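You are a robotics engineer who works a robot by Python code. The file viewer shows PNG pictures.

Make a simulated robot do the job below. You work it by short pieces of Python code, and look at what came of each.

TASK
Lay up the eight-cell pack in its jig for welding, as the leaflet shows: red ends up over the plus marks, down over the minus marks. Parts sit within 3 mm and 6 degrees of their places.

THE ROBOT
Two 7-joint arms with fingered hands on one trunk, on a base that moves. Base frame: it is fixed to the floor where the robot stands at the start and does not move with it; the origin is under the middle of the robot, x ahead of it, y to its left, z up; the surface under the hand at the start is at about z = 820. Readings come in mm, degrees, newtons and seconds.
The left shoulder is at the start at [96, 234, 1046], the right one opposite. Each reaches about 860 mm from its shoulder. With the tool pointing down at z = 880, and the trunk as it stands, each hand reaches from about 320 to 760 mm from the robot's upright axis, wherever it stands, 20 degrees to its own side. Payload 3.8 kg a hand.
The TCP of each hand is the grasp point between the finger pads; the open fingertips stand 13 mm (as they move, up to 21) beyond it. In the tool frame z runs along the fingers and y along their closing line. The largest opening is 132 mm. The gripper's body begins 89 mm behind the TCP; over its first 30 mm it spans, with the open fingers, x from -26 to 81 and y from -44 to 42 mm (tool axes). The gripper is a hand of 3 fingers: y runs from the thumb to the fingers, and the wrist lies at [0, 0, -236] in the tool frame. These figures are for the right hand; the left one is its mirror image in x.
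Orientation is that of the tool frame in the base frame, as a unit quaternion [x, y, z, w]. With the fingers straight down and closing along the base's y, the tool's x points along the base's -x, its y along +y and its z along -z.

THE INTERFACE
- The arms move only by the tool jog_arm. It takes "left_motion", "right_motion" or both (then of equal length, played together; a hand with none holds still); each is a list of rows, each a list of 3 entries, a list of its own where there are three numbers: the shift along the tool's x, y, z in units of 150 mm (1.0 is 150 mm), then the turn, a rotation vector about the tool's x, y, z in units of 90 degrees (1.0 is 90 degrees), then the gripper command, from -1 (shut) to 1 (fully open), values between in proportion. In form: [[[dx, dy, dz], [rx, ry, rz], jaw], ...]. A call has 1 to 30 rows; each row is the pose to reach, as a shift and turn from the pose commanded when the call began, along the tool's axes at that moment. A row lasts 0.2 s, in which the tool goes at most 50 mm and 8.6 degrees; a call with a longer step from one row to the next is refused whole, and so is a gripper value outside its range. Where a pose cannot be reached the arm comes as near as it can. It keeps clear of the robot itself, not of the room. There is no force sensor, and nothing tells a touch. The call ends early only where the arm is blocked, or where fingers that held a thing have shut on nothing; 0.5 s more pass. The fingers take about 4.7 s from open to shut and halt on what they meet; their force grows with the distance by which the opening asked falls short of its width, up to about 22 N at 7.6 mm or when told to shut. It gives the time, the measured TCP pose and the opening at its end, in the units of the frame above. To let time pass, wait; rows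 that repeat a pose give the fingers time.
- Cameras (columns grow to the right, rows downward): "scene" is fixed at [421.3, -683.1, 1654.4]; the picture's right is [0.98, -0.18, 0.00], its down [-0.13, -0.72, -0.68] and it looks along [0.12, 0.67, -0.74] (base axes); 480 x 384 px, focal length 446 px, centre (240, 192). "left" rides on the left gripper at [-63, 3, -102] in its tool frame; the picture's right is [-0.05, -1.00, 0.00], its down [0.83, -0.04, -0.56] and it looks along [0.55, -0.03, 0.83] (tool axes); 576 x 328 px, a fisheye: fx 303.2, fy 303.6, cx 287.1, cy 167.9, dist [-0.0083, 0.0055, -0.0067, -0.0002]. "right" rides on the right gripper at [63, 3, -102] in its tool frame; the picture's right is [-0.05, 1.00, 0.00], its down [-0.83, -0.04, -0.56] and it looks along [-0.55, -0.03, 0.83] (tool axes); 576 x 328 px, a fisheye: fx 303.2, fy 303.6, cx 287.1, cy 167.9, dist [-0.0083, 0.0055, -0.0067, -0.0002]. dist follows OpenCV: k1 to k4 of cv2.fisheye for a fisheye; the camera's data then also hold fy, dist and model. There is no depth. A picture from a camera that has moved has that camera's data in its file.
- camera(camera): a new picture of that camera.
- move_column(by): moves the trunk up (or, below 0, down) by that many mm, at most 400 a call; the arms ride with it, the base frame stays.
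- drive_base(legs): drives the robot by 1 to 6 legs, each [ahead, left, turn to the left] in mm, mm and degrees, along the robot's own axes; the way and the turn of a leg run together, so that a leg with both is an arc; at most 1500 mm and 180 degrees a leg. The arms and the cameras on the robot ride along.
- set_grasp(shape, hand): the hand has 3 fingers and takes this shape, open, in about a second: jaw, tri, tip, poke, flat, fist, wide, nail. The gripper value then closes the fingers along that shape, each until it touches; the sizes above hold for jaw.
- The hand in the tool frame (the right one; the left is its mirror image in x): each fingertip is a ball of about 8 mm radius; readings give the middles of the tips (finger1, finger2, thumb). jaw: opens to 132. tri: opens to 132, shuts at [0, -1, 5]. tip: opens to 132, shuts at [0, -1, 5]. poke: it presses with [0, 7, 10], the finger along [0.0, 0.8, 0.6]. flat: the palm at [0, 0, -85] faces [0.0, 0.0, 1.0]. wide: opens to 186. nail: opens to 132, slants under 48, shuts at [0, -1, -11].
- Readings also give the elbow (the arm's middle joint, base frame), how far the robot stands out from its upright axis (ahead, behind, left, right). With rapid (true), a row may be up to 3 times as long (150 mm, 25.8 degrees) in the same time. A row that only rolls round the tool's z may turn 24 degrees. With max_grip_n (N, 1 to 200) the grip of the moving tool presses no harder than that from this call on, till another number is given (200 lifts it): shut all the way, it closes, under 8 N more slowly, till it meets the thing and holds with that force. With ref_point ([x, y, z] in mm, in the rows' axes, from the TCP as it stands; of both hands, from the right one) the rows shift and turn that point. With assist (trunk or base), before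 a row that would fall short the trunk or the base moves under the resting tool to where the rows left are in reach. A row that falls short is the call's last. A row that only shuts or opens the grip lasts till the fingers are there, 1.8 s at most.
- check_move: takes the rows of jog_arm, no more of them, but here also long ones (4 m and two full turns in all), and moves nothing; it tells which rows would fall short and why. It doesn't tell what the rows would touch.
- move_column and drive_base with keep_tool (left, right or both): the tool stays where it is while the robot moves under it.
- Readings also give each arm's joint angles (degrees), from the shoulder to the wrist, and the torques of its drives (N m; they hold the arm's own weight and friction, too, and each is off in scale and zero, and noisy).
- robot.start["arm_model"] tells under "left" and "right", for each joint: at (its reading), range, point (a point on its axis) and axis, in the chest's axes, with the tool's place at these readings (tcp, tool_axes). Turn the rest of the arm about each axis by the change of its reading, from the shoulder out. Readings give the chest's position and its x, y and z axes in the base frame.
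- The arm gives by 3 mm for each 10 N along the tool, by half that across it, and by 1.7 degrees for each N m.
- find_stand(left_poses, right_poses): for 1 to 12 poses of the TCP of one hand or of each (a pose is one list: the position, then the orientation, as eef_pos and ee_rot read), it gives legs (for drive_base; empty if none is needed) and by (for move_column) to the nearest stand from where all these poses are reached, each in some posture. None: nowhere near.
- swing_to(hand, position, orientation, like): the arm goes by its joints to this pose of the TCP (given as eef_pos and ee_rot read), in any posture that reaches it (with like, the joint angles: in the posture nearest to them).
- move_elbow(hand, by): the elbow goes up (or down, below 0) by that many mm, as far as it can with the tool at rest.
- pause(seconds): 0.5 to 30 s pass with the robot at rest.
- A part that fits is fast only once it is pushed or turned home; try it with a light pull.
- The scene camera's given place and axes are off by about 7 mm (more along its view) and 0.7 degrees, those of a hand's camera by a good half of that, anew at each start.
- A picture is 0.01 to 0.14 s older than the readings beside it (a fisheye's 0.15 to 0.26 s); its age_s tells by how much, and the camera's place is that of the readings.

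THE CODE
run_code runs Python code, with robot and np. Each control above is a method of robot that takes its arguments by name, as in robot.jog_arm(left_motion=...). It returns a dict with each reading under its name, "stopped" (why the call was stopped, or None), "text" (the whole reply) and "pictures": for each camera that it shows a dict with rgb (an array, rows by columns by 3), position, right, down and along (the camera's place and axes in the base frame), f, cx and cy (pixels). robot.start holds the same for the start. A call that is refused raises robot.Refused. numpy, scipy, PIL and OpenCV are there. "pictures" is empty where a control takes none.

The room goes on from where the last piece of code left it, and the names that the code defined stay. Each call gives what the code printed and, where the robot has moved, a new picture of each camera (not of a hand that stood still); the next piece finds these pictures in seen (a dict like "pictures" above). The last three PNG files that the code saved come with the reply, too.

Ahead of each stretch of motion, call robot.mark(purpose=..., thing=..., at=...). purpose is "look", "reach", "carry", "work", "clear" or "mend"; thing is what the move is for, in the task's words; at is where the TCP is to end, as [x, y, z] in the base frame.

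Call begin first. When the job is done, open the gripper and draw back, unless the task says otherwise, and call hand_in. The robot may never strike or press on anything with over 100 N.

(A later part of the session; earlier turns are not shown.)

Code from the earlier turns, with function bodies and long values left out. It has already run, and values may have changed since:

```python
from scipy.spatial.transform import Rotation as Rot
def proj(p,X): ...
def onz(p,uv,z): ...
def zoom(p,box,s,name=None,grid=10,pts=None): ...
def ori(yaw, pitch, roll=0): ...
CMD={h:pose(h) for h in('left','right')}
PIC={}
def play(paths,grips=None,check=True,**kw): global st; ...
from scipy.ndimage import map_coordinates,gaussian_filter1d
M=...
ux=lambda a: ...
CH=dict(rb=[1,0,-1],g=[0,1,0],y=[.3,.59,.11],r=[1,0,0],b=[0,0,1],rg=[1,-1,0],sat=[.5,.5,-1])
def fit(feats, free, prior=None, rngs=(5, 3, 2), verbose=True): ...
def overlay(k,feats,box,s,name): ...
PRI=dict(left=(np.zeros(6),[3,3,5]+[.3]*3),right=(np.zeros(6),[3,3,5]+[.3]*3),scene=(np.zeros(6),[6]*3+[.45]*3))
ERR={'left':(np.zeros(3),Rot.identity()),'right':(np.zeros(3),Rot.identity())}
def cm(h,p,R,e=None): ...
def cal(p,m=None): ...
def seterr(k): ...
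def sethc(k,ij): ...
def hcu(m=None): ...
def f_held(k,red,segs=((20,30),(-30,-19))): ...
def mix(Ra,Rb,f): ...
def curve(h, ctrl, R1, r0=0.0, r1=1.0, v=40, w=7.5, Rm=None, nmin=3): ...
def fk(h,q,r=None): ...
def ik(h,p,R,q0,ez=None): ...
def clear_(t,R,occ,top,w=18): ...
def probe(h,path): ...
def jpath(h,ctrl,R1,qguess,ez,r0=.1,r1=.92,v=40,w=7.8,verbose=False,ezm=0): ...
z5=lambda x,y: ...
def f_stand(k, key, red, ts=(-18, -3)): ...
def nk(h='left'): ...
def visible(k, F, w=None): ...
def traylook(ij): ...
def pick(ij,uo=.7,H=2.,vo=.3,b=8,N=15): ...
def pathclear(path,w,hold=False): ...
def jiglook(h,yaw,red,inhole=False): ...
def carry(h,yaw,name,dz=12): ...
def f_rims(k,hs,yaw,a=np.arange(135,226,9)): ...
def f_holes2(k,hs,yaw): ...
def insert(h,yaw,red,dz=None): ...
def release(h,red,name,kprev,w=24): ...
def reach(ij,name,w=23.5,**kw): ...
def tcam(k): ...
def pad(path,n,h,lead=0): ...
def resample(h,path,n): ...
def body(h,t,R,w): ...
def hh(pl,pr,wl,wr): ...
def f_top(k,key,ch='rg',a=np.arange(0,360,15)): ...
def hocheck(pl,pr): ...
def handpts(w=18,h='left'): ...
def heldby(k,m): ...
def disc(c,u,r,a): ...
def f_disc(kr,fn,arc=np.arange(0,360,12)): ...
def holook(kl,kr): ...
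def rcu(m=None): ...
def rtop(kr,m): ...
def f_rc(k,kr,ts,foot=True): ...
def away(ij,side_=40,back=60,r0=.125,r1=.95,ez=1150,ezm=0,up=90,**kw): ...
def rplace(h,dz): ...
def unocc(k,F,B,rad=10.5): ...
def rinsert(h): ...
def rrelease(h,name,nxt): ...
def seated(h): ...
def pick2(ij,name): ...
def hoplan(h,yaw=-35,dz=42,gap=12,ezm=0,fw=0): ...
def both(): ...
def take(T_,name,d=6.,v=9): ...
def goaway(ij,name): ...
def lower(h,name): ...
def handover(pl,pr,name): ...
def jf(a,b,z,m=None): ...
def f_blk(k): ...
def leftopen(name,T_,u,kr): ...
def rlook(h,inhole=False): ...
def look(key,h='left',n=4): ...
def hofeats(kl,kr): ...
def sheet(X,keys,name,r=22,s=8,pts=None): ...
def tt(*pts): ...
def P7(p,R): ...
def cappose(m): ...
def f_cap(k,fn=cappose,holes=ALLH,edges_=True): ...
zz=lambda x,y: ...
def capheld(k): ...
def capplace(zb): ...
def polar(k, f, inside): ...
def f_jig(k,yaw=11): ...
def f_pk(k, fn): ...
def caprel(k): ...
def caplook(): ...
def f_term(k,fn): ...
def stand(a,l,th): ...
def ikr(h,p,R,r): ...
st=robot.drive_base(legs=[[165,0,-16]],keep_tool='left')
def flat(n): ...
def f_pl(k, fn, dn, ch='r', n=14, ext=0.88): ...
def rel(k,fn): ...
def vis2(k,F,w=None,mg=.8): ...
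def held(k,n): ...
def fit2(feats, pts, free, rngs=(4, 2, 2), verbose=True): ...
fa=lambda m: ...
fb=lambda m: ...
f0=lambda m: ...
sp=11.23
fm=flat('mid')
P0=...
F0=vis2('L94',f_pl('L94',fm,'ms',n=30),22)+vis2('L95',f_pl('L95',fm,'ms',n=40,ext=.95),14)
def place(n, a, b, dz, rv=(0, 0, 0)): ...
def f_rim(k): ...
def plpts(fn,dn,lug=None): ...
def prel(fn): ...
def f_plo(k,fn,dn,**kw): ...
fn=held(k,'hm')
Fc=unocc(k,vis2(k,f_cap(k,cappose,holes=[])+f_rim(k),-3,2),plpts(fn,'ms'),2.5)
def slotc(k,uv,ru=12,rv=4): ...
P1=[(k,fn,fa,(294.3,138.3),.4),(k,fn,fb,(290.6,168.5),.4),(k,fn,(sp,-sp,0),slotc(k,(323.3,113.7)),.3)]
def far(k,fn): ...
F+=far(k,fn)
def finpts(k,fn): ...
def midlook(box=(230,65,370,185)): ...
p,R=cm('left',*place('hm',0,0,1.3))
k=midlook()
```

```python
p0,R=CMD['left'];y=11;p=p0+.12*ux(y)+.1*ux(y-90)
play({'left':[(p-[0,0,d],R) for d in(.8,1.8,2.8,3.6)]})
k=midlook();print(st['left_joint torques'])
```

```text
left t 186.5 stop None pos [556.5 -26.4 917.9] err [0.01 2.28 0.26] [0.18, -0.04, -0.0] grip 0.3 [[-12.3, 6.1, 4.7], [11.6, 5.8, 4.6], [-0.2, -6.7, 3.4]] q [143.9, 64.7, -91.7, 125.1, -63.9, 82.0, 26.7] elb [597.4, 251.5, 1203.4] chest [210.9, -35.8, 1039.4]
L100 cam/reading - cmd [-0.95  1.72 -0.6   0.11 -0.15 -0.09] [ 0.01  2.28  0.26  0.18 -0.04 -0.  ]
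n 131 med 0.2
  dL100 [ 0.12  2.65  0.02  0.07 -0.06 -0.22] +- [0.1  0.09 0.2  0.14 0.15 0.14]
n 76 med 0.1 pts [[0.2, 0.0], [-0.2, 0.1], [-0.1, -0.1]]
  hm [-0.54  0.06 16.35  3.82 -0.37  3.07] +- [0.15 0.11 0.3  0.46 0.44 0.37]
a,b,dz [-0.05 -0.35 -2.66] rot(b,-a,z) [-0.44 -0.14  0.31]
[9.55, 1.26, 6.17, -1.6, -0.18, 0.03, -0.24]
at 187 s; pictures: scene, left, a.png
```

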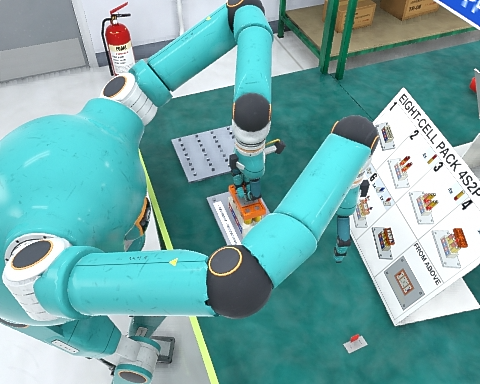

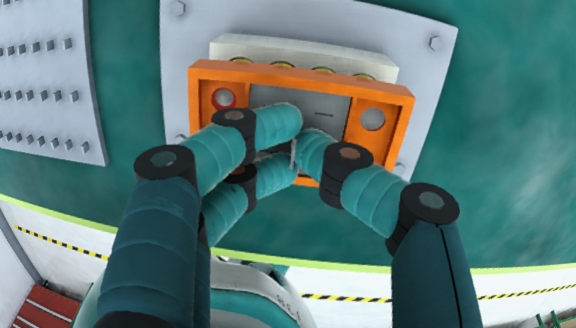

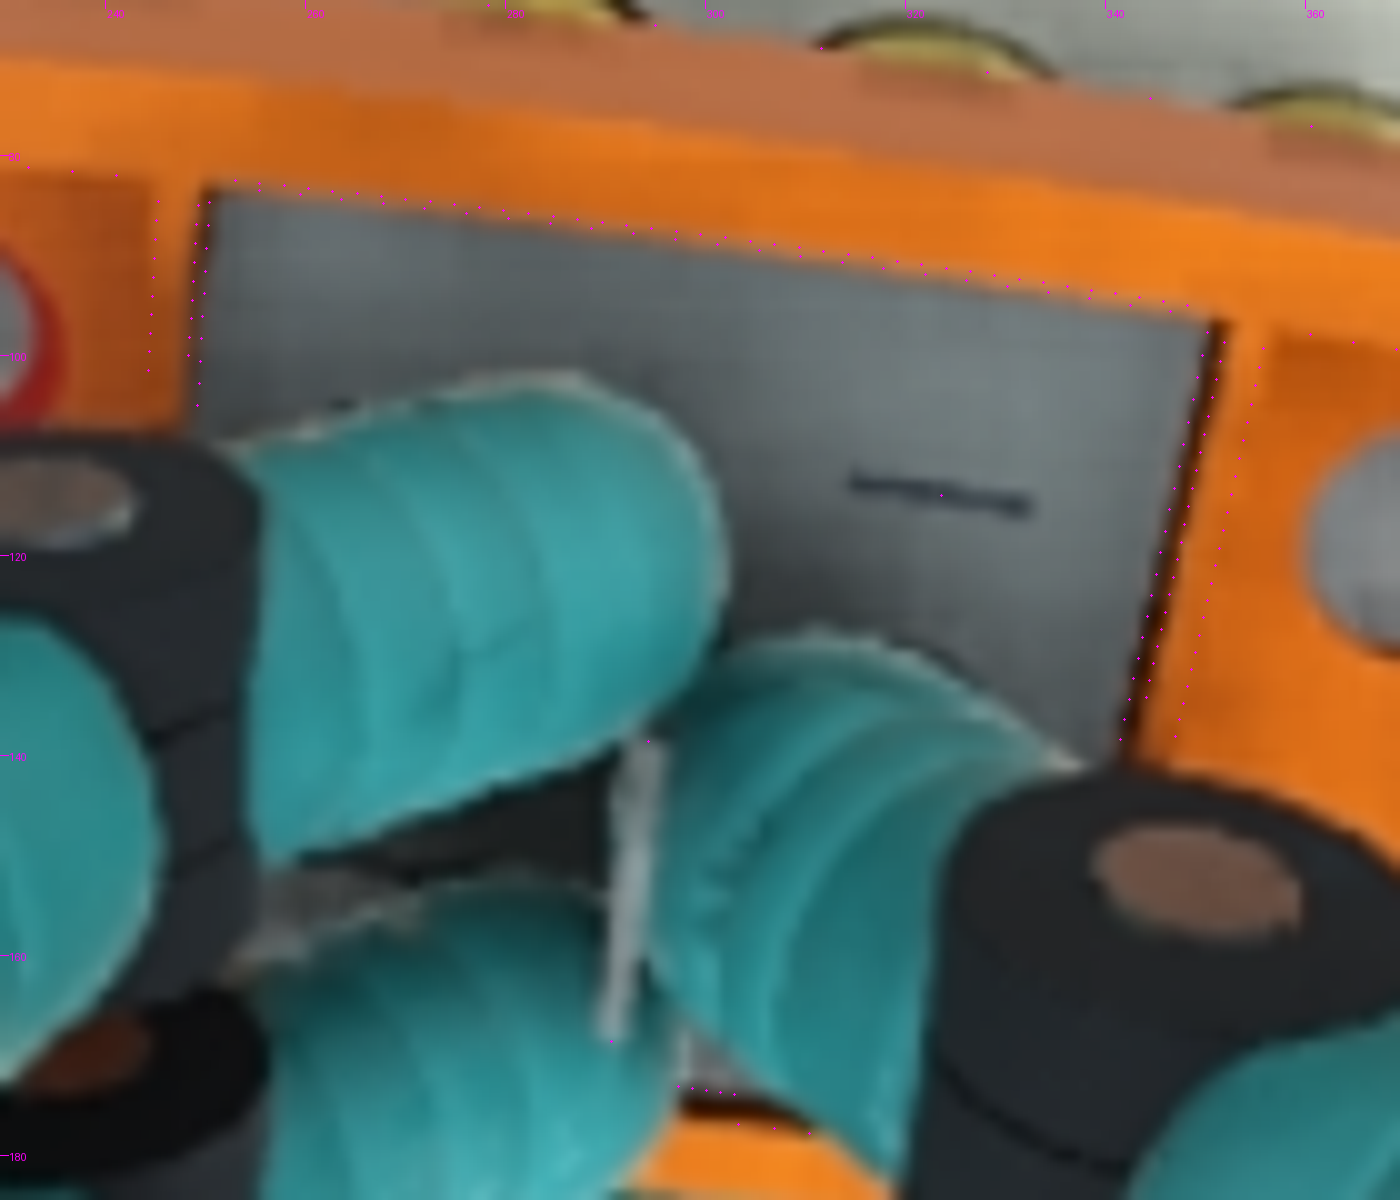

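```python
p,R=CMD['left']
play({'left':[(p-[0,0,d],R) for d in(1.2,2.2)]})
k=midlook();print(st['left_joint torques'])
```

```text
left t 187.4 stop None pos [556.8 -27.1 916. ] err [0.31 1.58 0.56] [0.2, -0.27, -0.14] grip 0.3 [[-12.0, 6.6, 4.4], [11.6, 5.8, 4.6], [-0.2, -5.8, 3.0]] q [143.7, 64.6, -91.8, 125.2, -64.2, 81.8, 26.8] elb [596.5, 253.8, 1202.3] chest [210.9, -35.8, 1039.4]
L101 cam/reading - cmd [-0.35  1.96  0.6   0.21 -0.03 -0.07] [ 0.31  1.58  0.56  0.2  -0.27 -0.14]
n 128 med 0.2
  dL101 [ 0.14  2.62 -0.04  0.08 -0.1  -0.17] +- [0.1  0.09 0.2  0.14 0.14 0.15]
n 75 med 0.2 pts [[-0.0, 0.3], [-0.0, -0.0], [0.1, 0.3]]
  hm [-0.05 -0.07 16.13  4.61  0.2   2.82] +- [0.16 0.12 0.33 0.48 0.43 0.37]
a,b,dz [ 0.15 -0.82 -4.71] rot(b,-a,z) [-1.24  0.35  0.63]
[8.98, 1.36, 5.59, -1.65, -0.13, 0.21, -0.24]
at 187 s; pictures: scene, a.png
```

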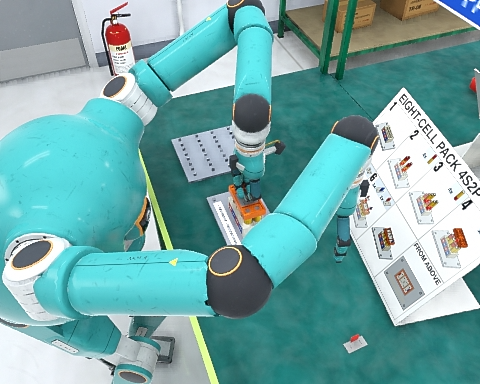

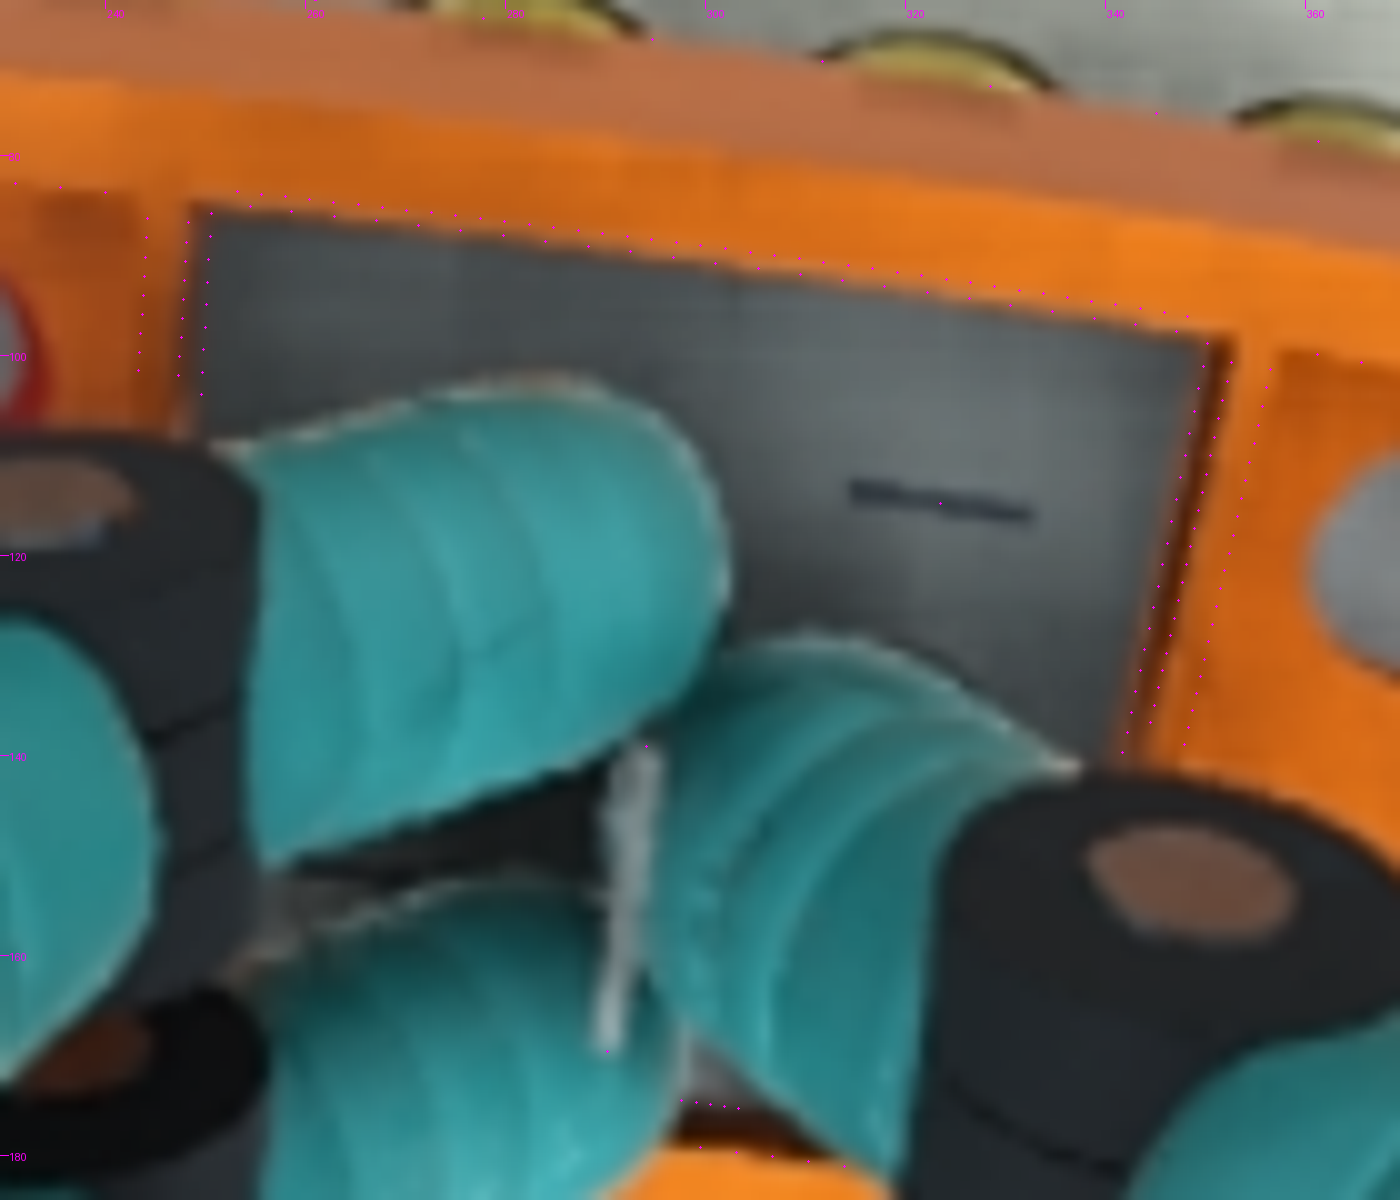

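```python
p,R=CMD['left']
robot.mark(purpose='clear',thing='middle nickel strip',at=list(map(float,p+[0,0,42])))
play({'left':[(p+[0,0,1.3],R)]*2},{'left':8})
p=CMD['left'][0]
play({'left':[(p+[0,0,d],R) for d in(3,9,18,29,37,41)]},{'left':[8,10,14,18,22,22]})
k=nk('left');e=ERR['left'];look(k,'left',6);M['d'+k][:3]=e[0];PRI['d'+k]=(M['d'+k].copy(),[2,2,1.5,.15,.15,.4])
Fc=vis2(k,f_cap(k,cappose,holes=[])+f_rim(k),None,2);fit(Fc,['d'+k],PRI,(5,3,2));seterr(k);fit(Fc,['d'+k,'rib','pk'],PRI,(2,));zoom(PIC[k],(190,40,410,170),7.5,'a.png',20)
```

```text
left t 188.3 stop None pos [556.6 -27.2 915.8] err [ 0.11  1.48 -0.94] [0.18, -0.04, -0.13] grip 5.9 [[-11.8, 10.0, 5.6], [11.3, 9.8, 4.9], [0.3, -10.7, 4.3]] q [143.7, 64.6, -91.8, 125.2, -64.2, 81.8, 26.8] elb [596.5, 253.8, 1202.3] chest [210.9, -35.8, 1039.4]
left t 190.0 stop None pos [556.1 -27.8 957.4] err [-0.39  0.88 -0.34] [0.08, -0.17, -0.13] grip 22.9 [[-11.5, 18.0, 5.2], [11.9, 19.1, 4.1], [-1.0, -19.9, 3.9]] q [146.8, 65.4, -88.5, 122.2, -59.1, 86.7, 25.0] elb [590.1, 257.3, 1212.8] chest [210.9, -35.8, 1039.4]
L102 cam/reading - cmd [-1.68  1.85 -0.15  0.09 -0.2  -0.15] [-0.39  0.88 -0.34  0.08 -0.17 -0.13]
n 225 med 0.2
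  dL102 [-0.04  2.37 -3.31  0.02 -0.09 -0.23] +- [0.16 0.15 0.24 0.14 0.14 0.15]
n 225 med 0.13
  dL102 [ 0.06  2.37 -2.84  0.04 -0.13 -0.2 ] +- [0.22 0.16 0.39 0.14 0.15 0.15]
  rib [21.72 23.37] +- [0.09 0.12]
  pk [44.14 21.74] +- [0.15 0.1 ]
at 190 s; pictures: scene, left, a.png
```

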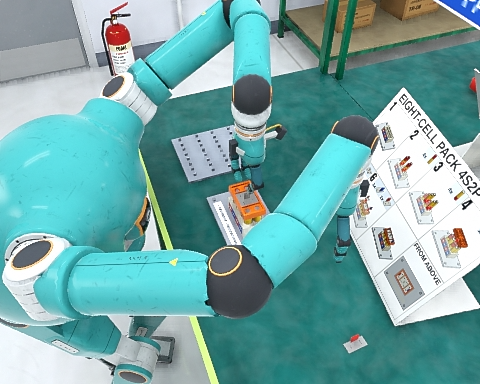

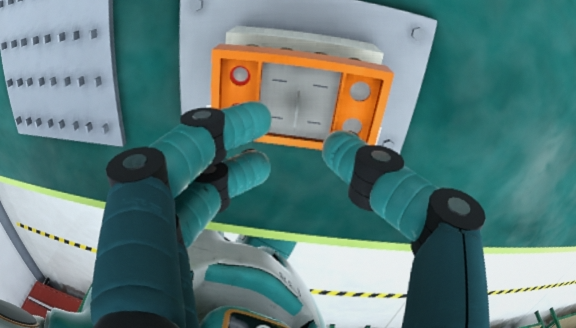

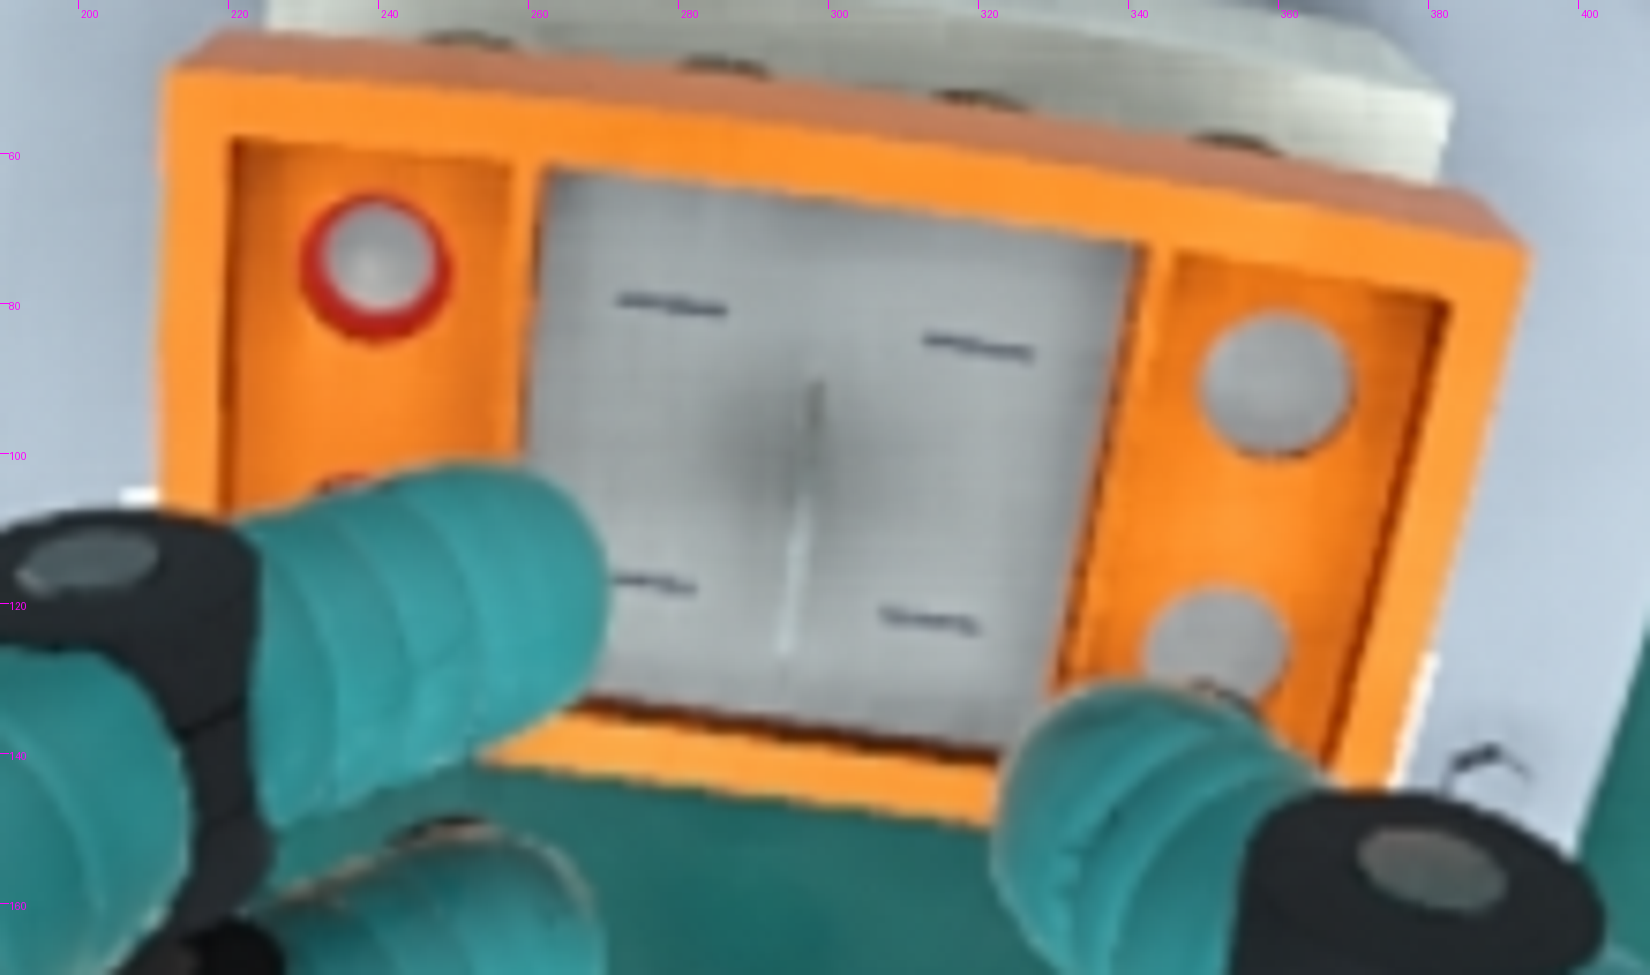

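```python
LF=np.array([A_+(B_-A_)*s+np.array([132,5,263.])*u for A_,B_ in[(np.array([782,77,819.]),np.array([799,-339,819.]))] for s in np.linspace(0,1,40) for u in np.linspace(0,1,28)])
def lclear(h,path,w):
    o=[]
    for q in path:X,r=body(h,*q,w);o.append((np.linalg.norm(X[:,None]-LF[None],axis=2)-r[:,None]).min())
    return round(min(o))
ERR['left']=(np.array([-.5,1.5,0]),Rot.identity());ERR['right']=(np.array([.5,.5,.5]),Rot.identity())
pl=curve('left',[[590,90,985],[720,230,965],[881,206,925],[881,206,873]],ori(85,0),0,.9,v=42)
pr=resample('right',curve('right',[[700,-300,960],[708,-359,925],[708,-359,873]],ori(15,0),0,.9),len(pl))
print(len(pl),lclear('left',pl,22),lclear('right',pr,96))
robot.mark(purpose='reach',thing='blue and red end tabs',at=[881,206,839])
play({'left':pl,'right':pr},{'left':22,'right':22})
kl=nk('left');look(kl,'left',6);kr=nk('right');look(kr,'right',6);M['d'+kr][:3]+=[1.3,.4,.3]
zoom(PIC[kl],(230,45,360,145),12,'a.png',10);zoom(PIC[kr],(220,45,350,145),12,'b.png',10)
```

```text
13 88 97
left t 193.1 stop None pos [880.  206.9 872.9] err [-1.   0.9 -0.1] [0.17, 0.15, 0.06] grip 23.0 [[-11.9, 19.2, 4.9], [11.9, 19.1, 4.1], [-1.0, -19.9, 3.9]] q [126.7, 74.4, -101.8, 60.9, -69.1, 84.9, 21.4] elb [606.4, 313.5, 1127.7] chest [210.9, -35.8, 1039.1]
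right t 193.1 stop None pos [ 707.7 -359.   874.5] err [-0.3  0.   1.5] [0.01, -0.11, -0.07] grip 21.6 [[12.4, 18.8, 4.9], [-12.4, 18.9, 5.2], [0.6, -19.8, 4.0]] q [122.4, 57.2, -81.9, 75.9, 100.9, -90.2, -75.2] elb [435.5, -482.3, 1103.5] chest [210.9, -35.8, 1039.1]
L103 cam/reading - cmd [-2.77  1.27  0.61  0.18  0.12 -0.14] [-1.    0.9  -0.1   0.17  0.15  0.06]
R104 cam/reading - cmd [-0.7   0.36  2.33  0.12 -0.    0.03] [-0.3   0.    1.5   0.01 -0.11 -0.07]
at 193 s; pictures: scene, right, left, a.png, b.png
```

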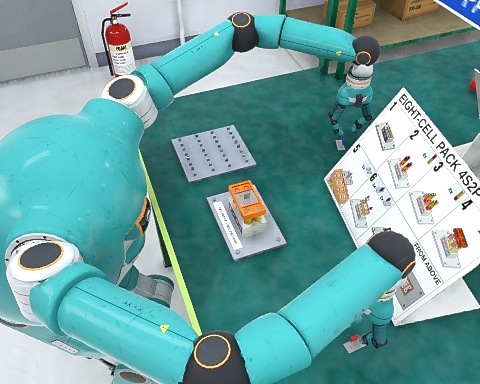

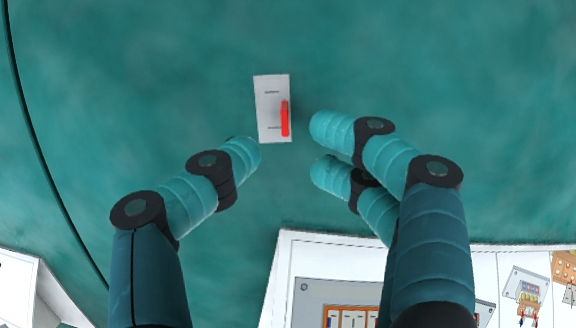

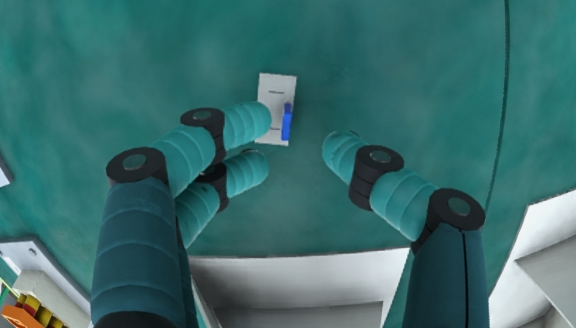

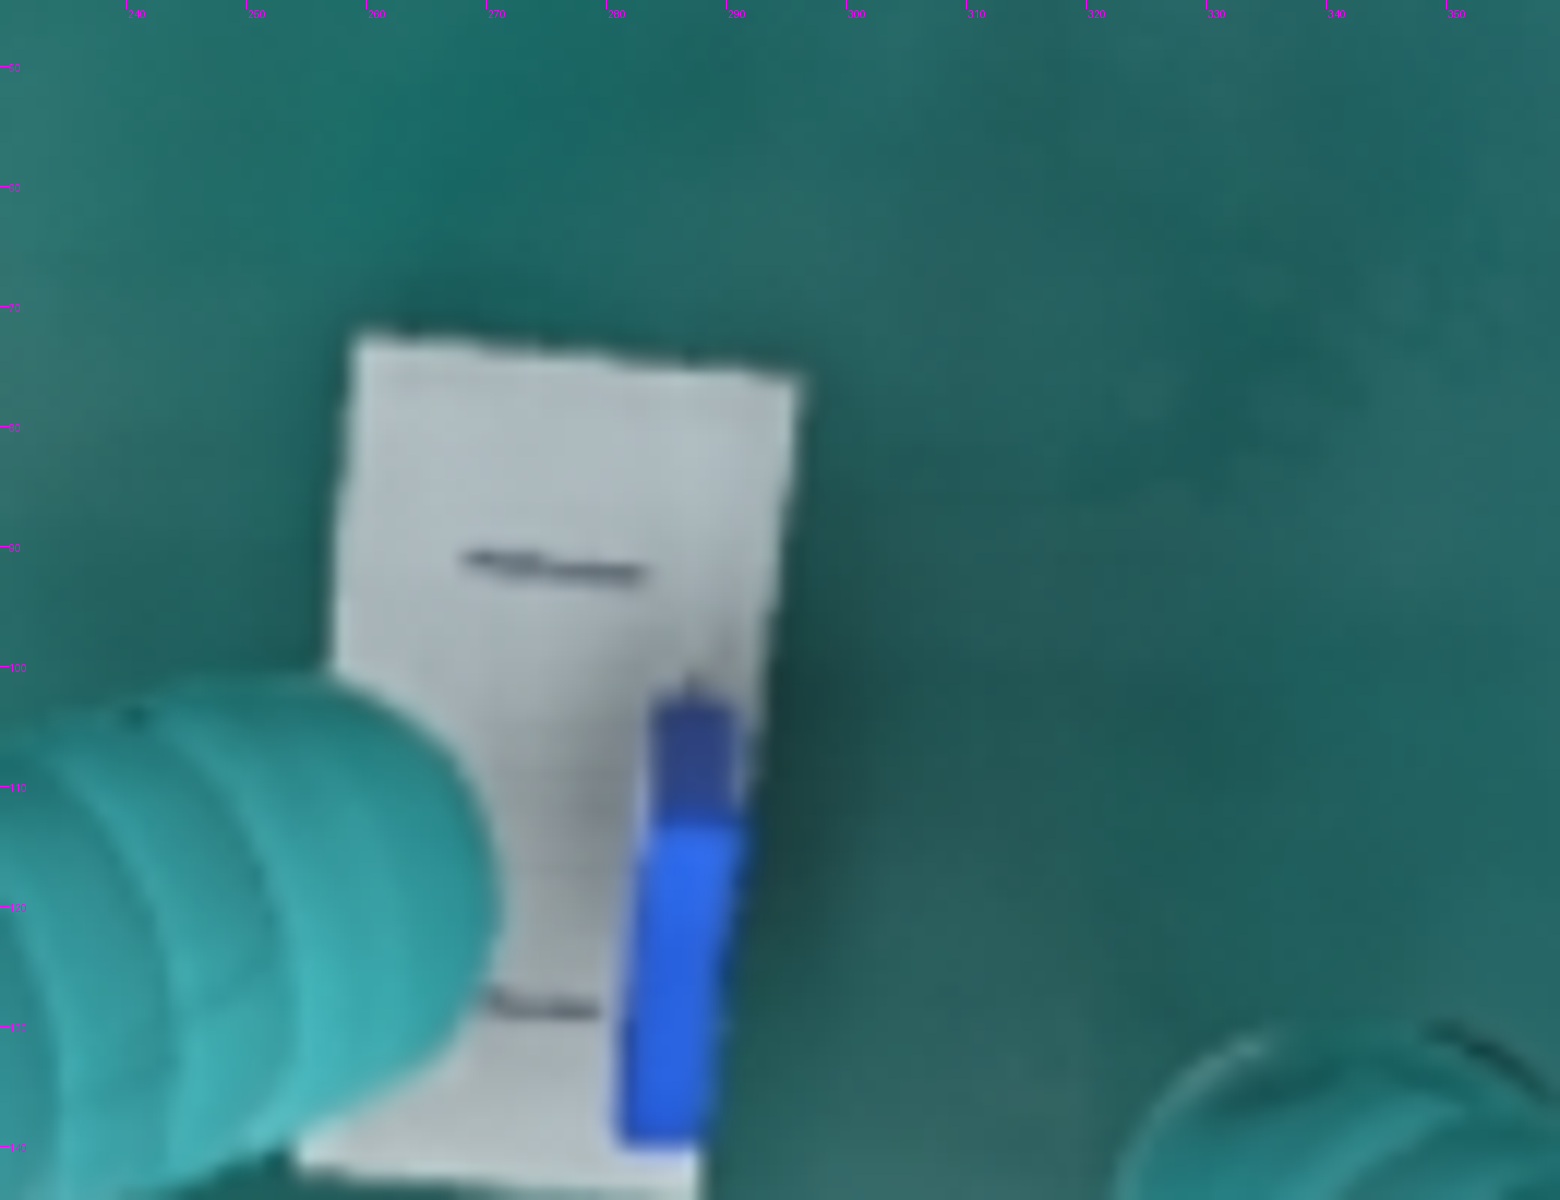

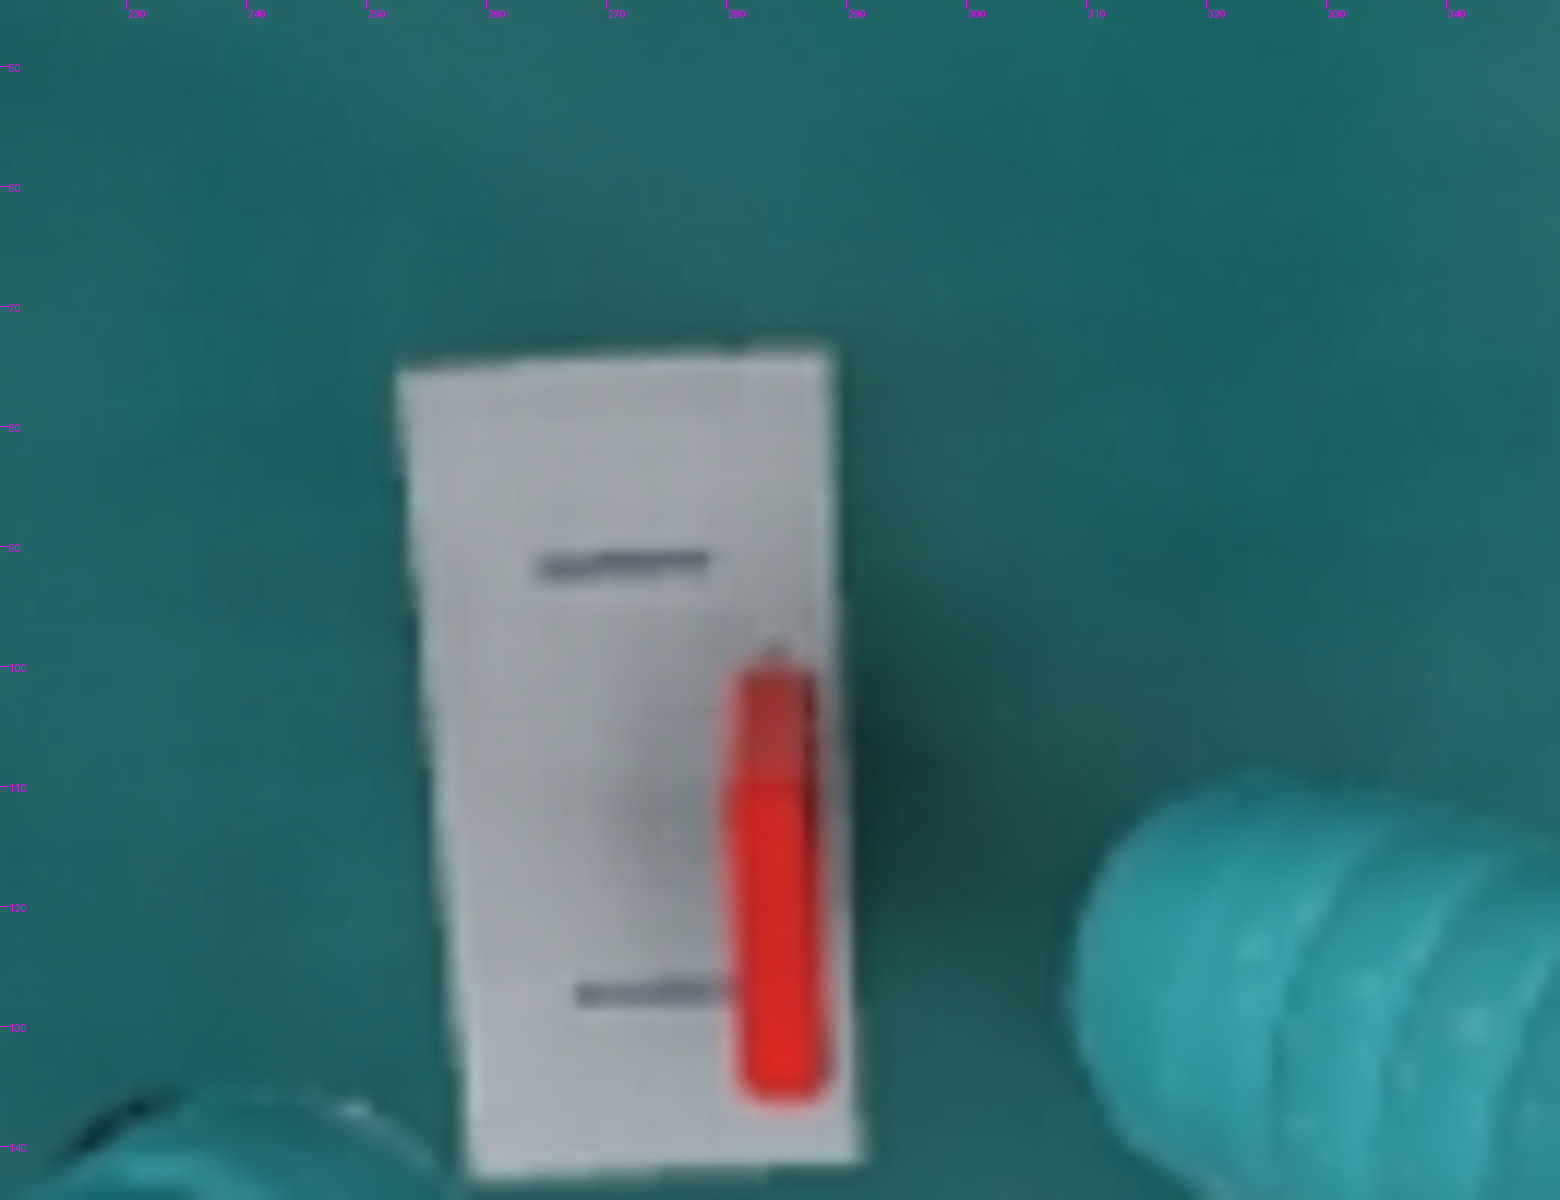

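```python
M['ts']=np.array([21.55,10.1]);M['lug']=np.array([7.,7.8,2.,19.5]);PRI['lug']=(M['lug'].copy(),[1,1,1,3])
SG={'left':-1,'right':1};NM={'left':'blue','right':'red'};CH['br']=[-1,0,1];CH['bg']=[0,-1,1]
for kk,C in((kl,[(259,72.5),(296.5,76),(287.7,144.5),(254,142)]),(kr,[(252.5,75.3),(289,73.7),(291.5,141.3),(258.7,142.7)])):
    X=onz(cal(PIC[kk]),np.array(C),819.5);d=X[0]+X[1]-X[2]-X[3];n=NM[PIC[kk]['h']];M[n]=np.r_[X.mean(0),np.degrees(np.arctan2(d[1],d[0]))%180];print(n,M[n],np.linalg.norm(d)/4,np.linalg.norm(X[0]-X[1]+X[3]-X[2])/4);PRI[n]=(M[n].copy(),[5,5,1.5,5])
def f_lug(k,fn):
    h=PIC[k]['h'];s=SG[h];t,R=fn(M);F=[];ctr=t+R.apply([0,s*M['lug'][0],M['lug'][3]]);near=1 if h=='left' else -1
    for ax in(0,1):
        for sg in(1,-1):
            def f(c,m,ax=ax,sg=sg):
                L=m['lug'];n=(4,10)[ax];X=np.zeros((n,3));X[:,ax]=sg*L[1+ax];X[:,1-ax]=np.linspace(-1,1,n)*(.5,.8)[ax]*L[2-ax];t,R=fn(m);return t+R.apply(X+[0,s*L[0],L[3]])
            ch=('b' if h=='left' else 'r') if(ax==0 and sg==near) else('bg' if h=='left' else 'rg')
            F.append((k,f,ch,-polar(k,f,ctr)))
    return F
def lugpts(h,fn,z0=3):
    t,R=fn(M);L=M['lug'];return t+R.apply([[x,SG[h]*L[0]+y,z] for x in np.linspace(-L[1],L[1],13) for y in(-L[2],0,L[2]) for z in np.linspace(z0,L[3],13)])
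FT=[];PT=[]
for kk in(kl,kr):
    h=PIC[kk]['h'];fn=flat(NM[h]);FT+=unocc(kk,vis2(kk,f_pl(kk,fn,'ts',n=20),22),lugpts(h,fn),1.5)+f_lug(kk,fn)
PT=[(kl,flat('blue'),(sp,0,0),slotc(kl,(275.7,91.8),10),.3),(kr,flat('red'),(-sp,0,0),slotc(kr,(271.3,91.3),10),.3)]
PRI['ts']=([21.58,10.1],[.05,.5])
fit2(FT,PT,['blue','red','ts','lug'],(3,2,2))
overlay(kl,FT,(240,60,320,155),12,'a.png');overlay(kr,FT,(235,60,315,155),12,'b.png')
```

```text
blue [868.38 203.08 819.5   81.61] 21.531030222648823 10.153596266382632
red [ 710.01 -364.42  819.5    14.12] 21.380113604210923 10.097336253095012
n 176 med 0.11 pts [[0.1, 0.0], [0.1, 0.0]]
  blue [868.37 203.19 820.08  81.73] +- [0.15 0.29 0.71 0.67]
  red [ 710.37 -364.49  818.7    14.25] +- [0.3  0.12 0.73 0.51]
  ts [21.58 10.05] +- [0.05 0.11]
  lug [ 6.92  7.56  1.98 19.85] +- [0.15 0.16 0.09 0.39]
at 193 s; pictures: a.png, b.png
```

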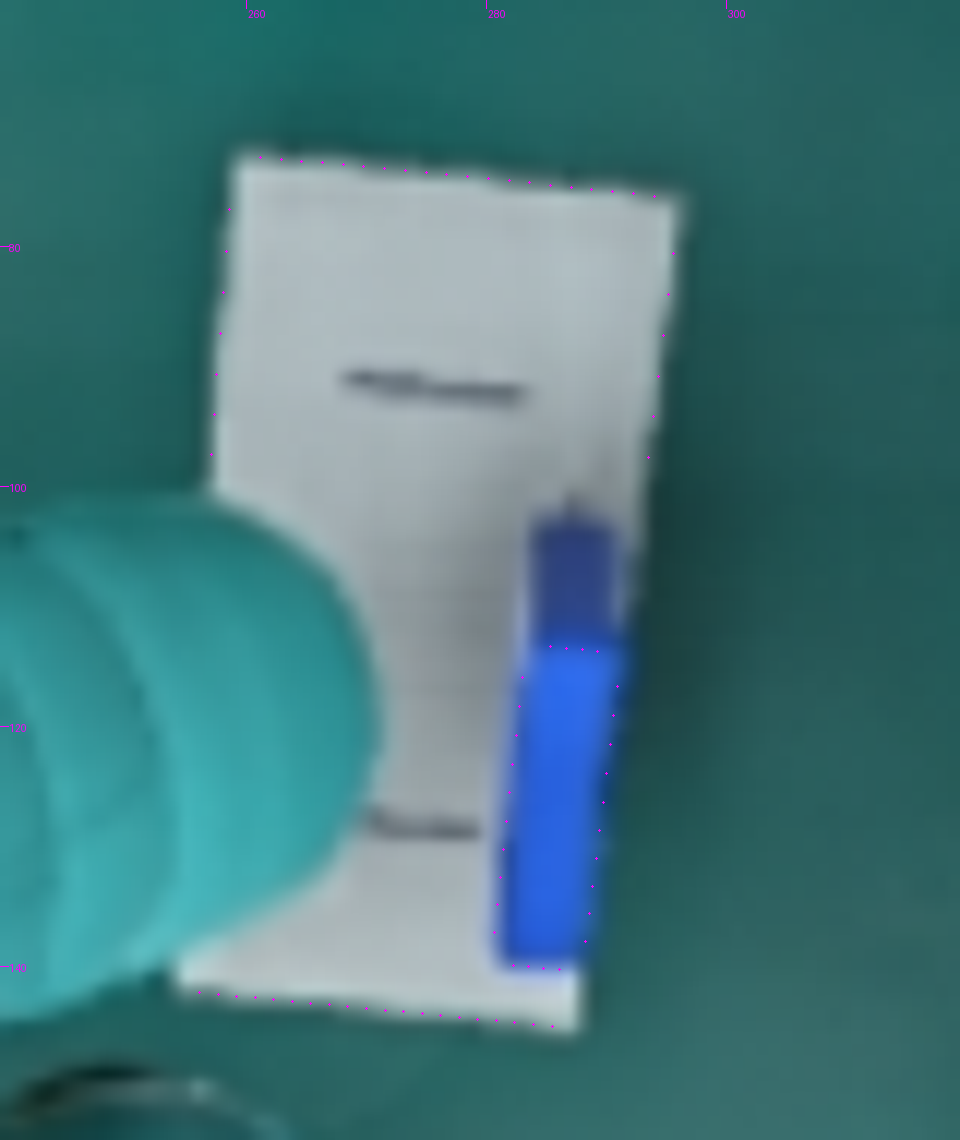

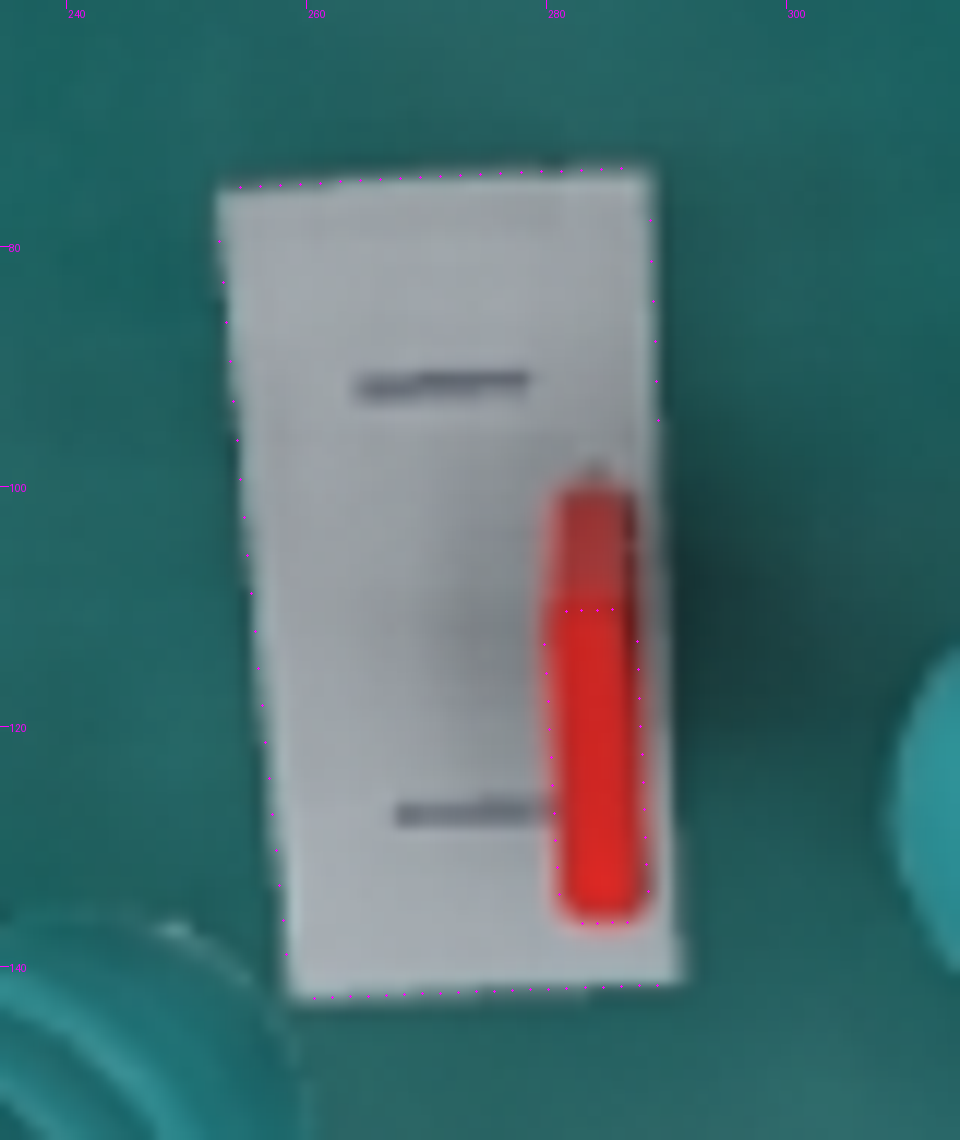

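```python
seterr(kl);seterr(kr);paths={}
for h in('left','right'):
    t,R=flat(NM[h])(M);p,Rg=cm(h,t+R.apply([0,SG[h]*M['lug'][0],19.8]),ori(M[NM[h]][3],0));paths[h]=resample(h,curve(h,[p+[0,0,24],p],Rg,0,.7,v=12),5)
play(paths,{'left':15,'right':15})
KH={'left':kl,'right':kr};KG={}
for h,nm in(('left','a.png'),('right','b.png')):
    k=nk(h);e=ERR[h];look(k,h,6);M['d'+k][:3]=e[0];PRI['d'+k]=(M['d'+k].copy(),[1.5,1.5,1.,.15,.15,.15]);KG[h]=k;fn=flat(NM[h])
    for rg in((6,3),(2,2)):
        F=unocc(k,vis2(k,f_pl(k,fn,'ts',n=30),15),lugpts(h,fn),1.5)+f_lug(k,fn);fit2(F,[],['d'+k],rg)
    seterr(k);a,b=rel(k,fn);print('lug in tool',a+[0,SG[h]*M['lug'][0],0],b)
    overlay(k,F,(220,75,360,195),9,nm)
```

```text
left t 194.5 stop None pos [875.7 202.6 840.4] err [-0.77  1.13  0.69] [0.2, 0.17, 0.13] grip 15.2 [[-11.5, 14.4, 4.7], [11.7, 16.4, 4.5], [0.1, -15.2, 4.1]] q [123.3, 74.7, -101.5, 63.9, -69.6, 80.7, 20.1] elb [603.3, 320.5, 1113.4] chest [211.0, -35.9, 1039.0]
right t 194.5 stop None pos [ 707.6 -356.7  838.3] err [-0.1   1.6   1.37] [0.14, 0.09, 0.1] grip 14.3 [[11.9, 14.4, 6.7], [-11.9, 15.9, 6.0], [0.0, -16.7, 4.2]] q [118.9, 56.6, -82.2, 76.9, 98.8, -86.9, -74.0] elb [437.2, -482.4, 1087.4] chest [211.0, -35.9, 1039.0]
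L105 cam/reading - cmd [0.62 2.28 1.5  0.11 0.09 0.15] [-0.77  1.13  0.69  0.2   0.17  0.13]
n 79 med 0.14 pts []
  dL105 [-0.23  1.   -0.37  0.12  0.09  0.1 ] +- [0.08 0.22 0.5  0.14 0.14 0.14]
n 76 med 0.11 pts []
  dL105 [-0.22  1.03 -0.29  0.11  0.09  0.1 ] +- [0.08 0.22 0.52 0.15 0.14 0.14]
lug in tool [ 0.43  0.98 19.34] [ 0.   -0.    0.13]
R106 cam/reading - cmd [ 0.16  0.34  1.62  0.15 -0.06  0.22] [-0.1   1.6   1.37  0.14  0.09  0.1 ]
n 100 med 0.11 pts []
  dR106 [0.65 1.33 1.74 0.08 0.02 0.11] +- [0.21 0.08 0.42 0.14 0.14 0.14]
n 103 med 0.1 pts []
  dR106 [0.66 1.33 1.73 0.08 0.02 0.11] +- [0.21 0.08 0.42 0.14 0.14 0.14]
lug in tool [-0.1  -0.88 19.95] [ 0.05 -0.05  0.12]
at 195 s; pictures: scene, right, left, a.png, b.png
```

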